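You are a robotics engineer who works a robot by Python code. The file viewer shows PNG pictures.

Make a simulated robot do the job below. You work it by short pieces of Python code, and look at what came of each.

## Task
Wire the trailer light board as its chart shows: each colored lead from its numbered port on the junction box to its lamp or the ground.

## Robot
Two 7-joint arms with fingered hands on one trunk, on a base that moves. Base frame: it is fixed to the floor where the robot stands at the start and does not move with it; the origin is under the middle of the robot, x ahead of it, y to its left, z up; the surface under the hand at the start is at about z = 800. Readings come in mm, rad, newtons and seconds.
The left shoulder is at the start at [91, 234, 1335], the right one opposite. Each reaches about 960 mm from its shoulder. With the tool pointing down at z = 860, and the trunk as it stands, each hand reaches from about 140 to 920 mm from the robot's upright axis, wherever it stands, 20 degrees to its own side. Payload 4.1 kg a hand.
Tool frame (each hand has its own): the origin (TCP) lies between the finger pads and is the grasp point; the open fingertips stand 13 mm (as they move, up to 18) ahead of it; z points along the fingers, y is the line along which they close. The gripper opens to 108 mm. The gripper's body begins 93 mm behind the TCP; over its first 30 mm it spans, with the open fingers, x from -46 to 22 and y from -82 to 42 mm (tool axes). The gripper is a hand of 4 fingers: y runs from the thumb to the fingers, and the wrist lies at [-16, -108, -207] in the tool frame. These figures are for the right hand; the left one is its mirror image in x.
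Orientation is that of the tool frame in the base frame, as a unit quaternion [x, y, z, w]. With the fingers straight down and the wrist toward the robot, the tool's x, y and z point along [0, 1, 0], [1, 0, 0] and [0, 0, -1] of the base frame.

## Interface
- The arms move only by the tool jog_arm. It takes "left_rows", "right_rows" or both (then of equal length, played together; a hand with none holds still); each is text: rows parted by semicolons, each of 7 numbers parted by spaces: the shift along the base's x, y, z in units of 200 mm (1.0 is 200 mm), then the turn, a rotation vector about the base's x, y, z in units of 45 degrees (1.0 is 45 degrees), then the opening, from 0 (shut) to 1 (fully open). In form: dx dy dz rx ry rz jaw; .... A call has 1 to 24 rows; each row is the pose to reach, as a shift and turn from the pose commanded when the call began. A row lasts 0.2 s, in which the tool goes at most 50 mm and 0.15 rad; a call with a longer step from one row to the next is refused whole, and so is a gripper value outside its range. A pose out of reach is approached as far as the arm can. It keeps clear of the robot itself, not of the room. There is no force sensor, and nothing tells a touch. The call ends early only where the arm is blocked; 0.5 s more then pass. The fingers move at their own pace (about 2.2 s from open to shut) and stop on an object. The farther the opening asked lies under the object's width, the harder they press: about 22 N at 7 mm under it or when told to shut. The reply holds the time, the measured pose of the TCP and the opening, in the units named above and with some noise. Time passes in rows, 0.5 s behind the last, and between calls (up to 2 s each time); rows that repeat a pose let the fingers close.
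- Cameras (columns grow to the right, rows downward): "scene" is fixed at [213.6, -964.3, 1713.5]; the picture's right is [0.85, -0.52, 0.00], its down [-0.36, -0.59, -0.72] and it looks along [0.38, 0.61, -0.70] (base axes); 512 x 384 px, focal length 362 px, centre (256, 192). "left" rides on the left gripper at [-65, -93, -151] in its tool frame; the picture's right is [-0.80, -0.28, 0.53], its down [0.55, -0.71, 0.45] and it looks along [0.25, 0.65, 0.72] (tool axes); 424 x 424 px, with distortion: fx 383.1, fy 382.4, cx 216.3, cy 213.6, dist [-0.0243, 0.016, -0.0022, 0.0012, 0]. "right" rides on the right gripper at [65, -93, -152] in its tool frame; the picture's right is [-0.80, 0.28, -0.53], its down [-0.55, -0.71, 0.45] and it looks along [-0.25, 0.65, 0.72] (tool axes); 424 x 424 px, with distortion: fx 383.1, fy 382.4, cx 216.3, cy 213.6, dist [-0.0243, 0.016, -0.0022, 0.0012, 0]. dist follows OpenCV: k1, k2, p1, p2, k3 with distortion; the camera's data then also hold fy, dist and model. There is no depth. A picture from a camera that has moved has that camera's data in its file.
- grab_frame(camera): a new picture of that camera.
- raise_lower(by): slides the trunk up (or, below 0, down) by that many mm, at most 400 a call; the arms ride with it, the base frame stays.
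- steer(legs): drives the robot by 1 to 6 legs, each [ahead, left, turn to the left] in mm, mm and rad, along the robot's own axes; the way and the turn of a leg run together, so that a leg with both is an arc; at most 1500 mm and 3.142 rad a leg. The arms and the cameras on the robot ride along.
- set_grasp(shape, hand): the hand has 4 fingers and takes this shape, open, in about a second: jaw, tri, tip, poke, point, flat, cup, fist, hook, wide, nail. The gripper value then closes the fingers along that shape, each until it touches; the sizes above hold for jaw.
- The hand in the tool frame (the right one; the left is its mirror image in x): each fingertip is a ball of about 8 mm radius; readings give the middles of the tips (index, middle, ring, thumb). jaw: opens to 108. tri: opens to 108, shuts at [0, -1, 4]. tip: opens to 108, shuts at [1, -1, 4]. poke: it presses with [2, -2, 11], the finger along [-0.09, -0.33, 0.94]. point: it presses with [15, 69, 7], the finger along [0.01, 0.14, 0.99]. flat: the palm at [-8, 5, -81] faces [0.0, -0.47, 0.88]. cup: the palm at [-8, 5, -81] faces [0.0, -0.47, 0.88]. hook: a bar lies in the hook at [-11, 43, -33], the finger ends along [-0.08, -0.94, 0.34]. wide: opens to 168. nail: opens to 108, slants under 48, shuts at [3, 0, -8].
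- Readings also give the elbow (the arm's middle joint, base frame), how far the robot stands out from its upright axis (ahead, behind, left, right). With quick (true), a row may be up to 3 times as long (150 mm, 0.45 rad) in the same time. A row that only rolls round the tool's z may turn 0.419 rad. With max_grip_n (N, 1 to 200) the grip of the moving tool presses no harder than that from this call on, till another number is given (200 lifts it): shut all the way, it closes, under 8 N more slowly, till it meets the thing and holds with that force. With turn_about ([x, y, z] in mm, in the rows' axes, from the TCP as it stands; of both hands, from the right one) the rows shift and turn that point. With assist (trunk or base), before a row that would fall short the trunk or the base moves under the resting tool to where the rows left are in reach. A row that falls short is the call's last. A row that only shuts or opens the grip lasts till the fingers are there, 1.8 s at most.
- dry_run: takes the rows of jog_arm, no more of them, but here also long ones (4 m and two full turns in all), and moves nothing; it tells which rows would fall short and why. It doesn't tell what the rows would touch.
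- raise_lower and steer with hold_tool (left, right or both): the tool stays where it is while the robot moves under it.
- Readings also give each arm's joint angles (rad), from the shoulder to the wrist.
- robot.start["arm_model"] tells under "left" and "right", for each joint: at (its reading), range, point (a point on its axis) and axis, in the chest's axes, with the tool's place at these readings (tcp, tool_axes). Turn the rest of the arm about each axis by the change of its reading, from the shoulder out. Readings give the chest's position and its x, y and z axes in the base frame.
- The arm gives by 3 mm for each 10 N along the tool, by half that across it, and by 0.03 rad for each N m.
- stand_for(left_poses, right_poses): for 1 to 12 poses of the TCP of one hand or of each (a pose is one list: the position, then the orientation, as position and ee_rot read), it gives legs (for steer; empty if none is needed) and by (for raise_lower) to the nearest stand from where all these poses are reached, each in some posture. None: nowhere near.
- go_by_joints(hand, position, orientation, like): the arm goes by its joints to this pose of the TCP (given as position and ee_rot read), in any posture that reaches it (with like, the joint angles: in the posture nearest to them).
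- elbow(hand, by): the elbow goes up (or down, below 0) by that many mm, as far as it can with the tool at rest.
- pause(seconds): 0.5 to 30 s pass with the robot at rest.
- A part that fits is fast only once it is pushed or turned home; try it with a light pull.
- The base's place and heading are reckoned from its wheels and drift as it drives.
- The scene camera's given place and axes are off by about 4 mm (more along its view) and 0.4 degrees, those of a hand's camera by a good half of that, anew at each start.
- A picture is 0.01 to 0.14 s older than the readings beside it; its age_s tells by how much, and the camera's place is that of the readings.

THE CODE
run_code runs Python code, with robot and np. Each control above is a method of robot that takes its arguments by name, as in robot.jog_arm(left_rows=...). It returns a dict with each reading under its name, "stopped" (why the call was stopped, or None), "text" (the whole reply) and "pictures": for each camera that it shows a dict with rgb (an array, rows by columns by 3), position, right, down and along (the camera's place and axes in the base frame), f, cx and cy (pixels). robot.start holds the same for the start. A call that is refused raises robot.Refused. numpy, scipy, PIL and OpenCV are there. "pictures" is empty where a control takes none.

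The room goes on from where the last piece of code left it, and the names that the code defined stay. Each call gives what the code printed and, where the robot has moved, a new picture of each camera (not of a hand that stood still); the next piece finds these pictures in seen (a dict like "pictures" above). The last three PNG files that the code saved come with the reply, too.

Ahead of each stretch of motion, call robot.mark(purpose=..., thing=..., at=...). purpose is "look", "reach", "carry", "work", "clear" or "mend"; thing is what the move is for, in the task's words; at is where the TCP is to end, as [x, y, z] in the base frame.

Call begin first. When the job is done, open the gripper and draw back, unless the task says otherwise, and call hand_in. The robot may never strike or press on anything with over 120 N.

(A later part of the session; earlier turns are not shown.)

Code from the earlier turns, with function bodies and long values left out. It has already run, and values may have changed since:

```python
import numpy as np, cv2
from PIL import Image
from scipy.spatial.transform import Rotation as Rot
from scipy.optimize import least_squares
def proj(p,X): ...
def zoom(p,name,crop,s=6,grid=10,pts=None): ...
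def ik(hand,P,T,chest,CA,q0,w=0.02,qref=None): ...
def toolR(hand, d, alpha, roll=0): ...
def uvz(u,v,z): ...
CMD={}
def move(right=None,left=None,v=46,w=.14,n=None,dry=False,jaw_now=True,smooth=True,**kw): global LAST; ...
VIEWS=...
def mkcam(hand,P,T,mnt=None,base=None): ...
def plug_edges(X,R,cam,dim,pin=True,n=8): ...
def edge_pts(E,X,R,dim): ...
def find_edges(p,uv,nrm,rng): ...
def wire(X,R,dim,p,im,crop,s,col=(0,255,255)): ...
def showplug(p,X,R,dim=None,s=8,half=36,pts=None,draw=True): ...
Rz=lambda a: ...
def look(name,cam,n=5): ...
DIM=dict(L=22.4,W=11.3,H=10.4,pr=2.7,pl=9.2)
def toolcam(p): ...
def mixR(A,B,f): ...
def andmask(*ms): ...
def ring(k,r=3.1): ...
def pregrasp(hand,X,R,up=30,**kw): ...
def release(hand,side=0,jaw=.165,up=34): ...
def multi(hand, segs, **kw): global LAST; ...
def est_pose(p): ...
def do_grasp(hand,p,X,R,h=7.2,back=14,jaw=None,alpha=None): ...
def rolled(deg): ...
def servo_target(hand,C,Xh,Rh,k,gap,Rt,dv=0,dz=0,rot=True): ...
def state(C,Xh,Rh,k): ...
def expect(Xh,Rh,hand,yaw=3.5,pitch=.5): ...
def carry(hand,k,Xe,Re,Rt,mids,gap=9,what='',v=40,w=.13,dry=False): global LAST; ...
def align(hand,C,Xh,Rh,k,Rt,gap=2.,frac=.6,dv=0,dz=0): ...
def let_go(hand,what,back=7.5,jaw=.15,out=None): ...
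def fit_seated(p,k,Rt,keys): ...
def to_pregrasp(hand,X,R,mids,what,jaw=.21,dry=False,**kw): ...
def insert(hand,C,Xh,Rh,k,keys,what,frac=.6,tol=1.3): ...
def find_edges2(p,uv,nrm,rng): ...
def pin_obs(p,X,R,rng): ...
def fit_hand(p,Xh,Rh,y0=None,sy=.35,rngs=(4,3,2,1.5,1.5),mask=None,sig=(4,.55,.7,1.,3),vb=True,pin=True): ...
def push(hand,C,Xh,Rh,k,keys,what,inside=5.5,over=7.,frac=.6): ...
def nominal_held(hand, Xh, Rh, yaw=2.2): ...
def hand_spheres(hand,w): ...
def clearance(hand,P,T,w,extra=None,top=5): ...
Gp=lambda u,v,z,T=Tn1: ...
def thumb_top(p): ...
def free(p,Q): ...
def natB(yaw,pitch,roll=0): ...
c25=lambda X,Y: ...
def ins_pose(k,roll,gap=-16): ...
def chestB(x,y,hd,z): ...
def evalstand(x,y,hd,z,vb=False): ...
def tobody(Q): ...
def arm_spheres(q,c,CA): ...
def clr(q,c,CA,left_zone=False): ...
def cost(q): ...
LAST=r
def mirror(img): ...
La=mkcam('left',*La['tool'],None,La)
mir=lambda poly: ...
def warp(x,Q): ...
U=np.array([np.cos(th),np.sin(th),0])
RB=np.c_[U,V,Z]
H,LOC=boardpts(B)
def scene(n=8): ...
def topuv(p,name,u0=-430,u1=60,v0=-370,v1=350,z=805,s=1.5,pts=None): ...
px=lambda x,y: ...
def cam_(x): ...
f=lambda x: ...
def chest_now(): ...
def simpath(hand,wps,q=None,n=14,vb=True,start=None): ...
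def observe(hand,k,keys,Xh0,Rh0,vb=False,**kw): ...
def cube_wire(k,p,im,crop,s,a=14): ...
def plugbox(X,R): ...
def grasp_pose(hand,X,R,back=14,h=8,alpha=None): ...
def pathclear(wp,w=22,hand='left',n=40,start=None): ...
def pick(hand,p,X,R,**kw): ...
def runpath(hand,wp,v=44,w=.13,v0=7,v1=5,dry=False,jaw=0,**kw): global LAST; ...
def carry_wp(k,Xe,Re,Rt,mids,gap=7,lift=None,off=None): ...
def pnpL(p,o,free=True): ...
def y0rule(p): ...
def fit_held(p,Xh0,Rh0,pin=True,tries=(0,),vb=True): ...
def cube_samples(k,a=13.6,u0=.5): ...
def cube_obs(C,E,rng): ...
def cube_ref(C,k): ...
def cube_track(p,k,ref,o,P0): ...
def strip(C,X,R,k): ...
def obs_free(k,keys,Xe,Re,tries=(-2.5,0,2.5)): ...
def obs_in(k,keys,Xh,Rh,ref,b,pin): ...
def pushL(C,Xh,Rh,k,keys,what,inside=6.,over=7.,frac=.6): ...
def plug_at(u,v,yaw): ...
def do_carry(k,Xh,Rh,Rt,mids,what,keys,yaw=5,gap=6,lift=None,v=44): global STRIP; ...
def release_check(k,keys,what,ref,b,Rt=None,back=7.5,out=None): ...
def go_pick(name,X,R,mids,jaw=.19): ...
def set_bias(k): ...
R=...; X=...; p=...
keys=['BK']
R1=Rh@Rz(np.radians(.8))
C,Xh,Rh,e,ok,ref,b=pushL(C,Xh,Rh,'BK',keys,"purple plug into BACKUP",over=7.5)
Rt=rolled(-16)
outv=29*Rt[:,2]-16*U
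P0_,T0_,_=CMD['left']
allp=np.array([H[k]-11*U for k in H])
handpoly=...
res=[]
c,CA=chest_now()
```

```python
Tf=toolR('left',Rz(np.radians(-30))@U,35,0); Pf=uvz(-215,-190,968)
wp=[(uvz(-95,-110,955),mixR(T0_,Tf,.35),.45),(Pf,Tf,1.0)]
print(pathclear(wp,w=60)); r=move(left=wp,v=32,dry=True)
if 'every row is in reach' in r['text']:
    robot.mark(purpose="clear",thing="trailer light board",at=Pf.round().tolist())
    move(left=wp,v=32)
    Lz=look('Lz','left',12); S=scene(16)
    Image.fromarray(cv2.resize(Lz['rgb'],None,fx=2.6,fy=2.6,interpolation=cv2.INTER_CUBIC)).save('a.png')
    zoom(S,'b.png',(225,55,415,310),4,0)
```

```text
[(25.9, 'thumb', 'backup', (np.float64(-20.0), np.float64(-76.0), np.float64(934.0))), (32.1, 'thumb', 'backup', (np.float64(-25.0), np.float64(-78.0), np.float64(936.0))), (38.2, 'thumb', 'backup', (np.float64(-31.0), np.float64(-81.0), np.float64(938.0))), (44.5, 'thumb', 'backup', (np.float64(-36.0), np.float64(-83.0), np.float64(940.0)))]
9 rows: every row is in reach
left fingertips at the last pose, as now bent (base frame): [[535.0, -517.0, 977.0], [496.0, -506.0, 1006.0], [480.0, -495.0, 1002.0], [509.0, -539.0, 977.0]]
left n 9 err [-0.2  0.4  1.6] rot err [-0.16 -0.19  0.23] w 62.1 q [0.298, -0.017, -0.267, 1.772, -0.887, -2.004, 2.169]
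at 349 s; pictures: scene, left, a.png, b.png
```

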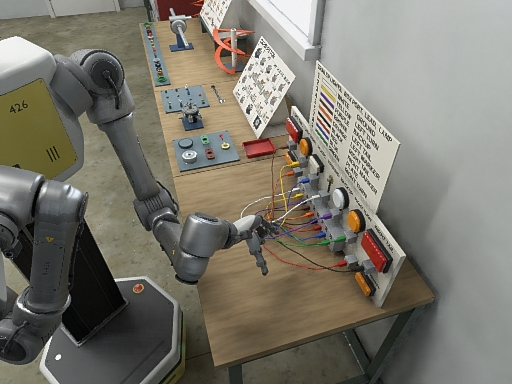

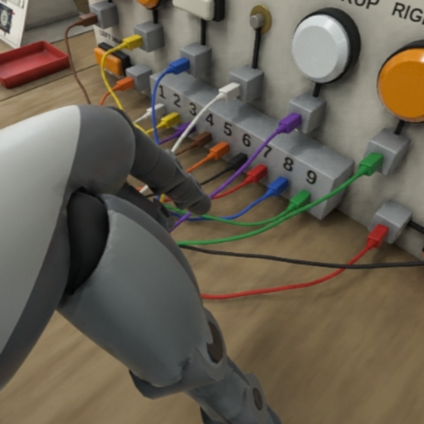

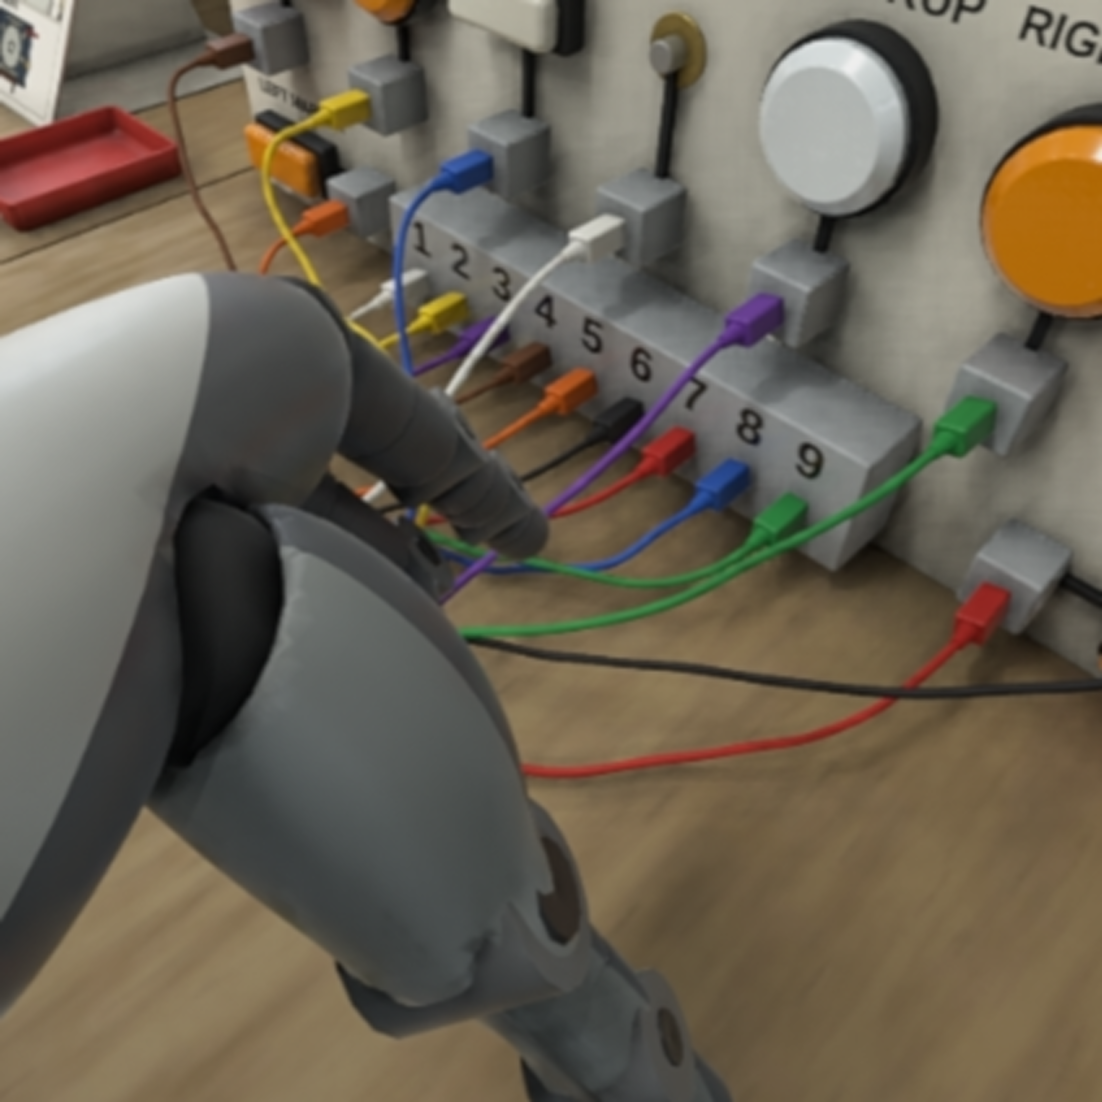

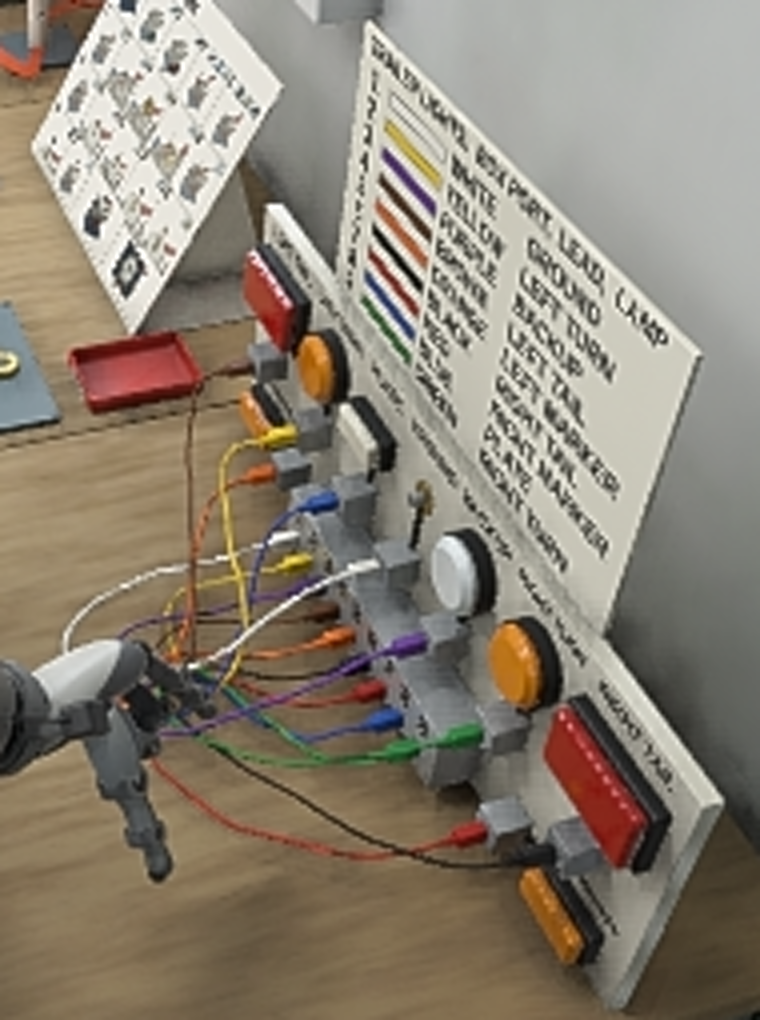

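```python
Lz=look('Lz','left',16)
ROLL=dict(LM=-1,LTail=-2,PL=-3,LTurn=-3,RM=-14,RTurn=-14,GND=-10,BK=-16,RTail=-32)
ks=[k for k in H if k!='RTail']
P,T=Lz['tool']
cam=lambda x:mkcam('left',P+x[:3],Rot.from_rotvec(np.radians(x[3:6])).as_matrix()@T,None,Lz)
x=np.r_[2.4,-1.7,0,.1,-.05,-.18,np.zeros(len(ks))]; xr=np.array([ROLL.get(k,0) for k in ks],float); x=np.r_[x,xr]; x0=x.copy()
pose=lambda x,i:(H[ks[i]]+(x[6+i]-.3)*U,rolled(x[6+len(ks)+i]))
for rng in (4,3,2,1.5):
    c_=cam(x); D=[]
    for i,k in enumerate(ks):
        X,R=pose(x,i); E=plug_edges(X,R,c_,DIM,n=6); Q,Dd=edge_pts(E,X,R,DIM); uv=proj(c_,Q); tg=proj(c_,Q+Dd)-uv; tg/=np.linalg.norm(tg,axis=1)[:,None]; nr=np.c_[-tg[:,1],tg[:,0]]
        e_,w=find_edges(c_,uv,nr,rng); D.append((E,e_,nr,w*E[:,6]))
    def f(x,sd):
        c_=cam(x); r=[((proj(c_,edge_pts(E,*pose(x,i),DIM)[0])-e_)*nr).sum(1)*w/.4 for i,(E,e_,nr,w) in enumerate(D)]
        return np.concatenate(r+[(x[:3]-x0[:3])/2,(x[3:6]-x0[3:6])/.2,x[6:6+len(ks)]/sd,(x[6+len(ks):]-xr)/5])
    x=least_squares(f,x,args=(.05 if rng>2 else 2,),loss='soft_l1',max_nfev=15).x
print('cam',x[:6]); print({k:round(float(d),1) for k,d in zip(ks,x[6:6+len(ks)])})
c_=cam(x); tiles=[showplug(c_,H[k]-.3*U,pose(x,i)[1],None,6,20) for i,k in enumerate(ks)]
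S=scene(16); tiles.append(showplug(S,H['RTail']-.3*U,rolled(-32),None,10,12))
Image.fromarray(np.vstack([np.hstack(tiles[i:i+6]) for i in (0,6,12)])).save('a.png')
```

```text
cam [ 2.98 -2.16 -0.56 -0.08 -0.02  0.03]
{'1': -0.5, '2': -0.4, '3': -0.6, '4': 0.3, '5': -0.2, '6': -0.9, '7': 0.1, '8': 0.1, '9': -0.1, 'GND': -0.1, 'PL': 0.4, 'BK': 0.1, 'LTurn': 0.2, 'RTurn': 0.7, 'LTail': -0.1, 'LM': -0.2, 'RM': 0.5}
at 376 s; pictures: a.png
```

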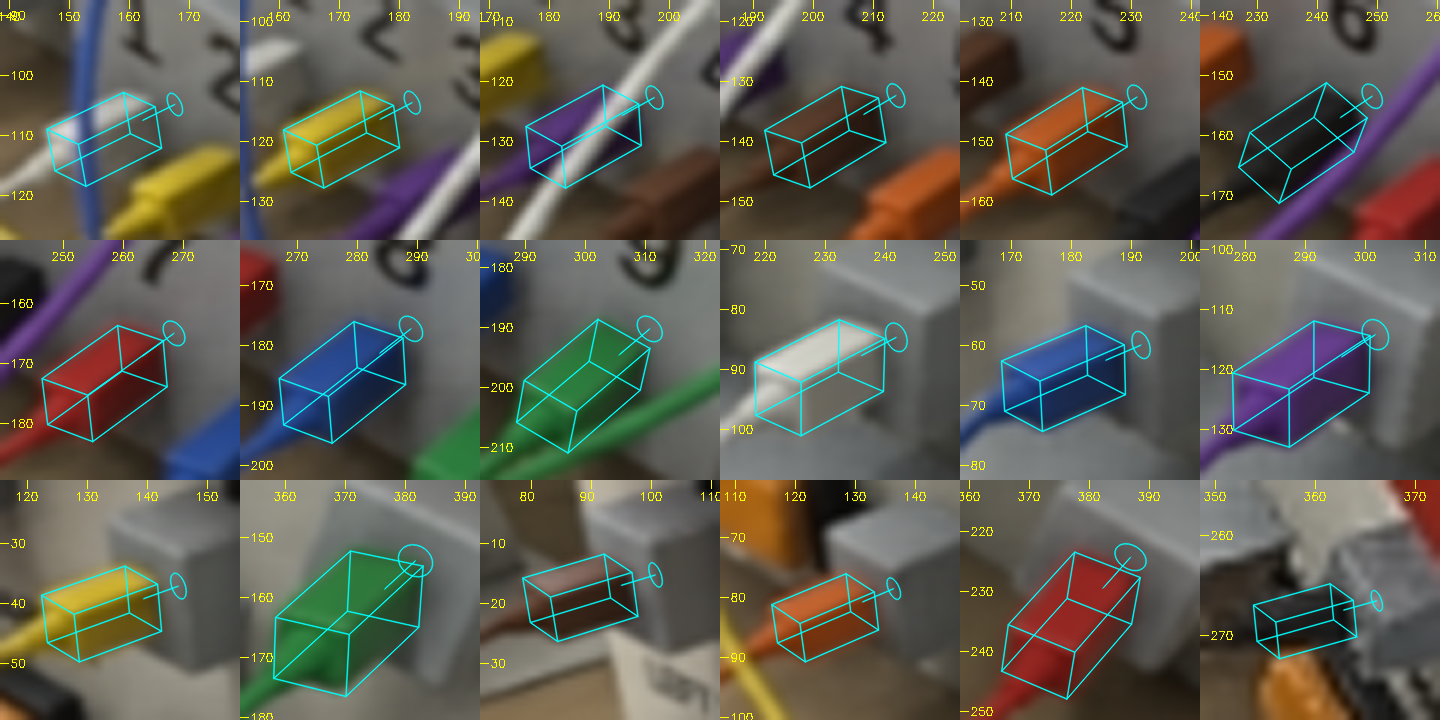

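```python
p=VIEWS['rel_BK'][0]; Cb=cube_track(p,'BK',ref,{},est_pose(p)[0]+b)
im=zoom(Cb,None,(165,95,255,300),5,10); im2=im.copy()
for k in '123456': wire(H[k]-.3*U,rolled(x[6+len(ks)+ks.index(k)]),DIM,Cb,im2,(165,95,255,300),5)
Image.fromarray(np.hstack([im,im2])).save('a.png')
Image.fromarray(np.hstack([showplug(c_,H['6']-.3*U,RB,None,14,24,draw=False),showplug(c_,H['6']-.3*U,rolled(8),None,14,24)])).save('b.png')
```

```text
cube track [] off prior [-0.06 -0.38 -0.26] cost 7.1 w 36.6
at 376 s; pictures: a.png, b.png
```

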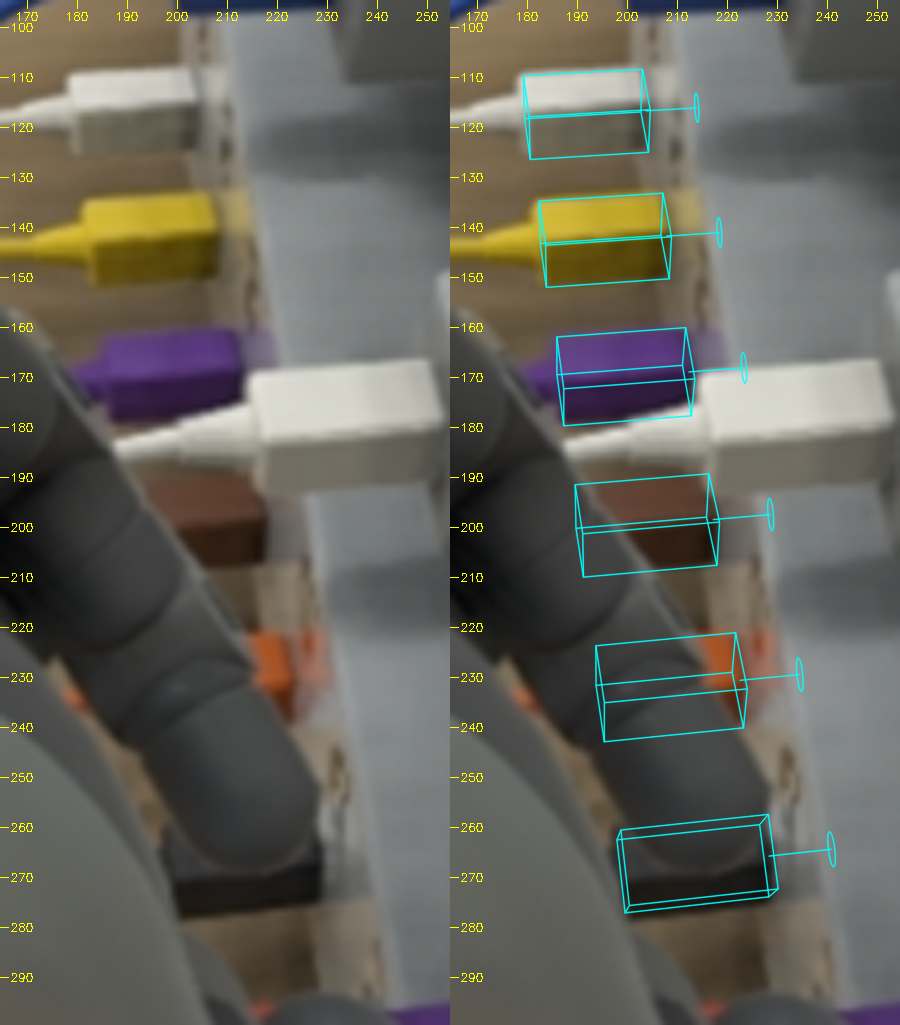

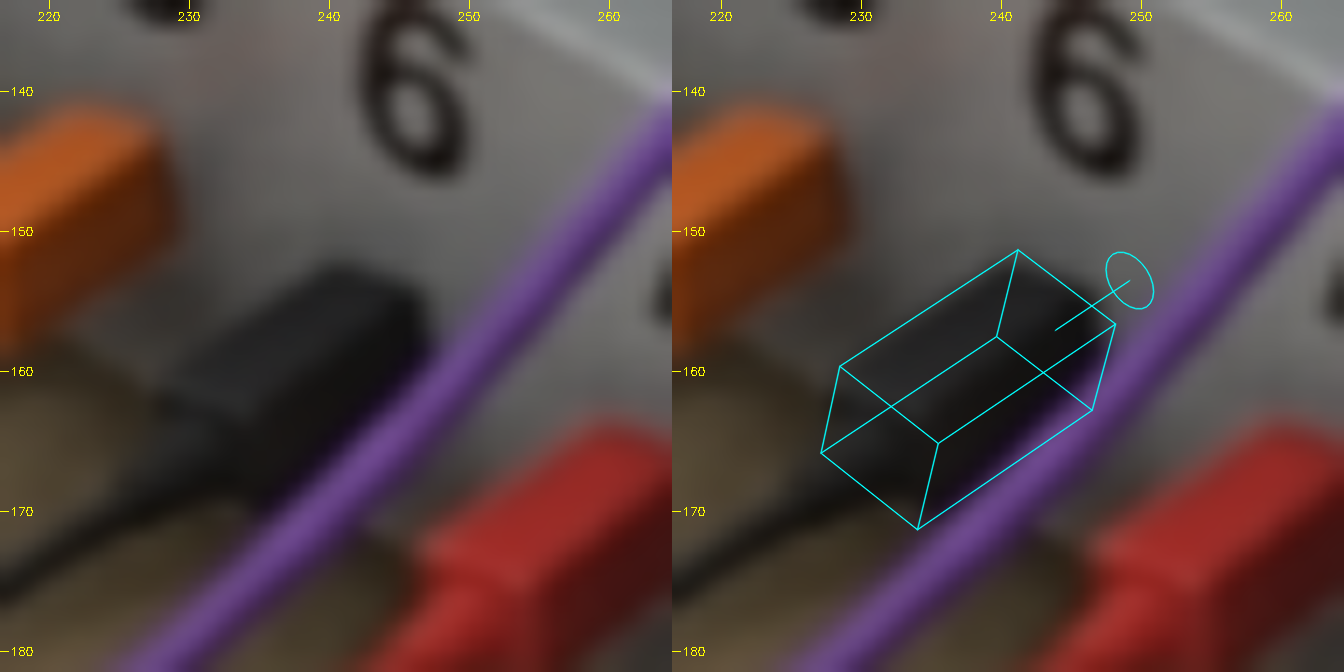

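Request:
hand_in()

```text
Handed in.
```

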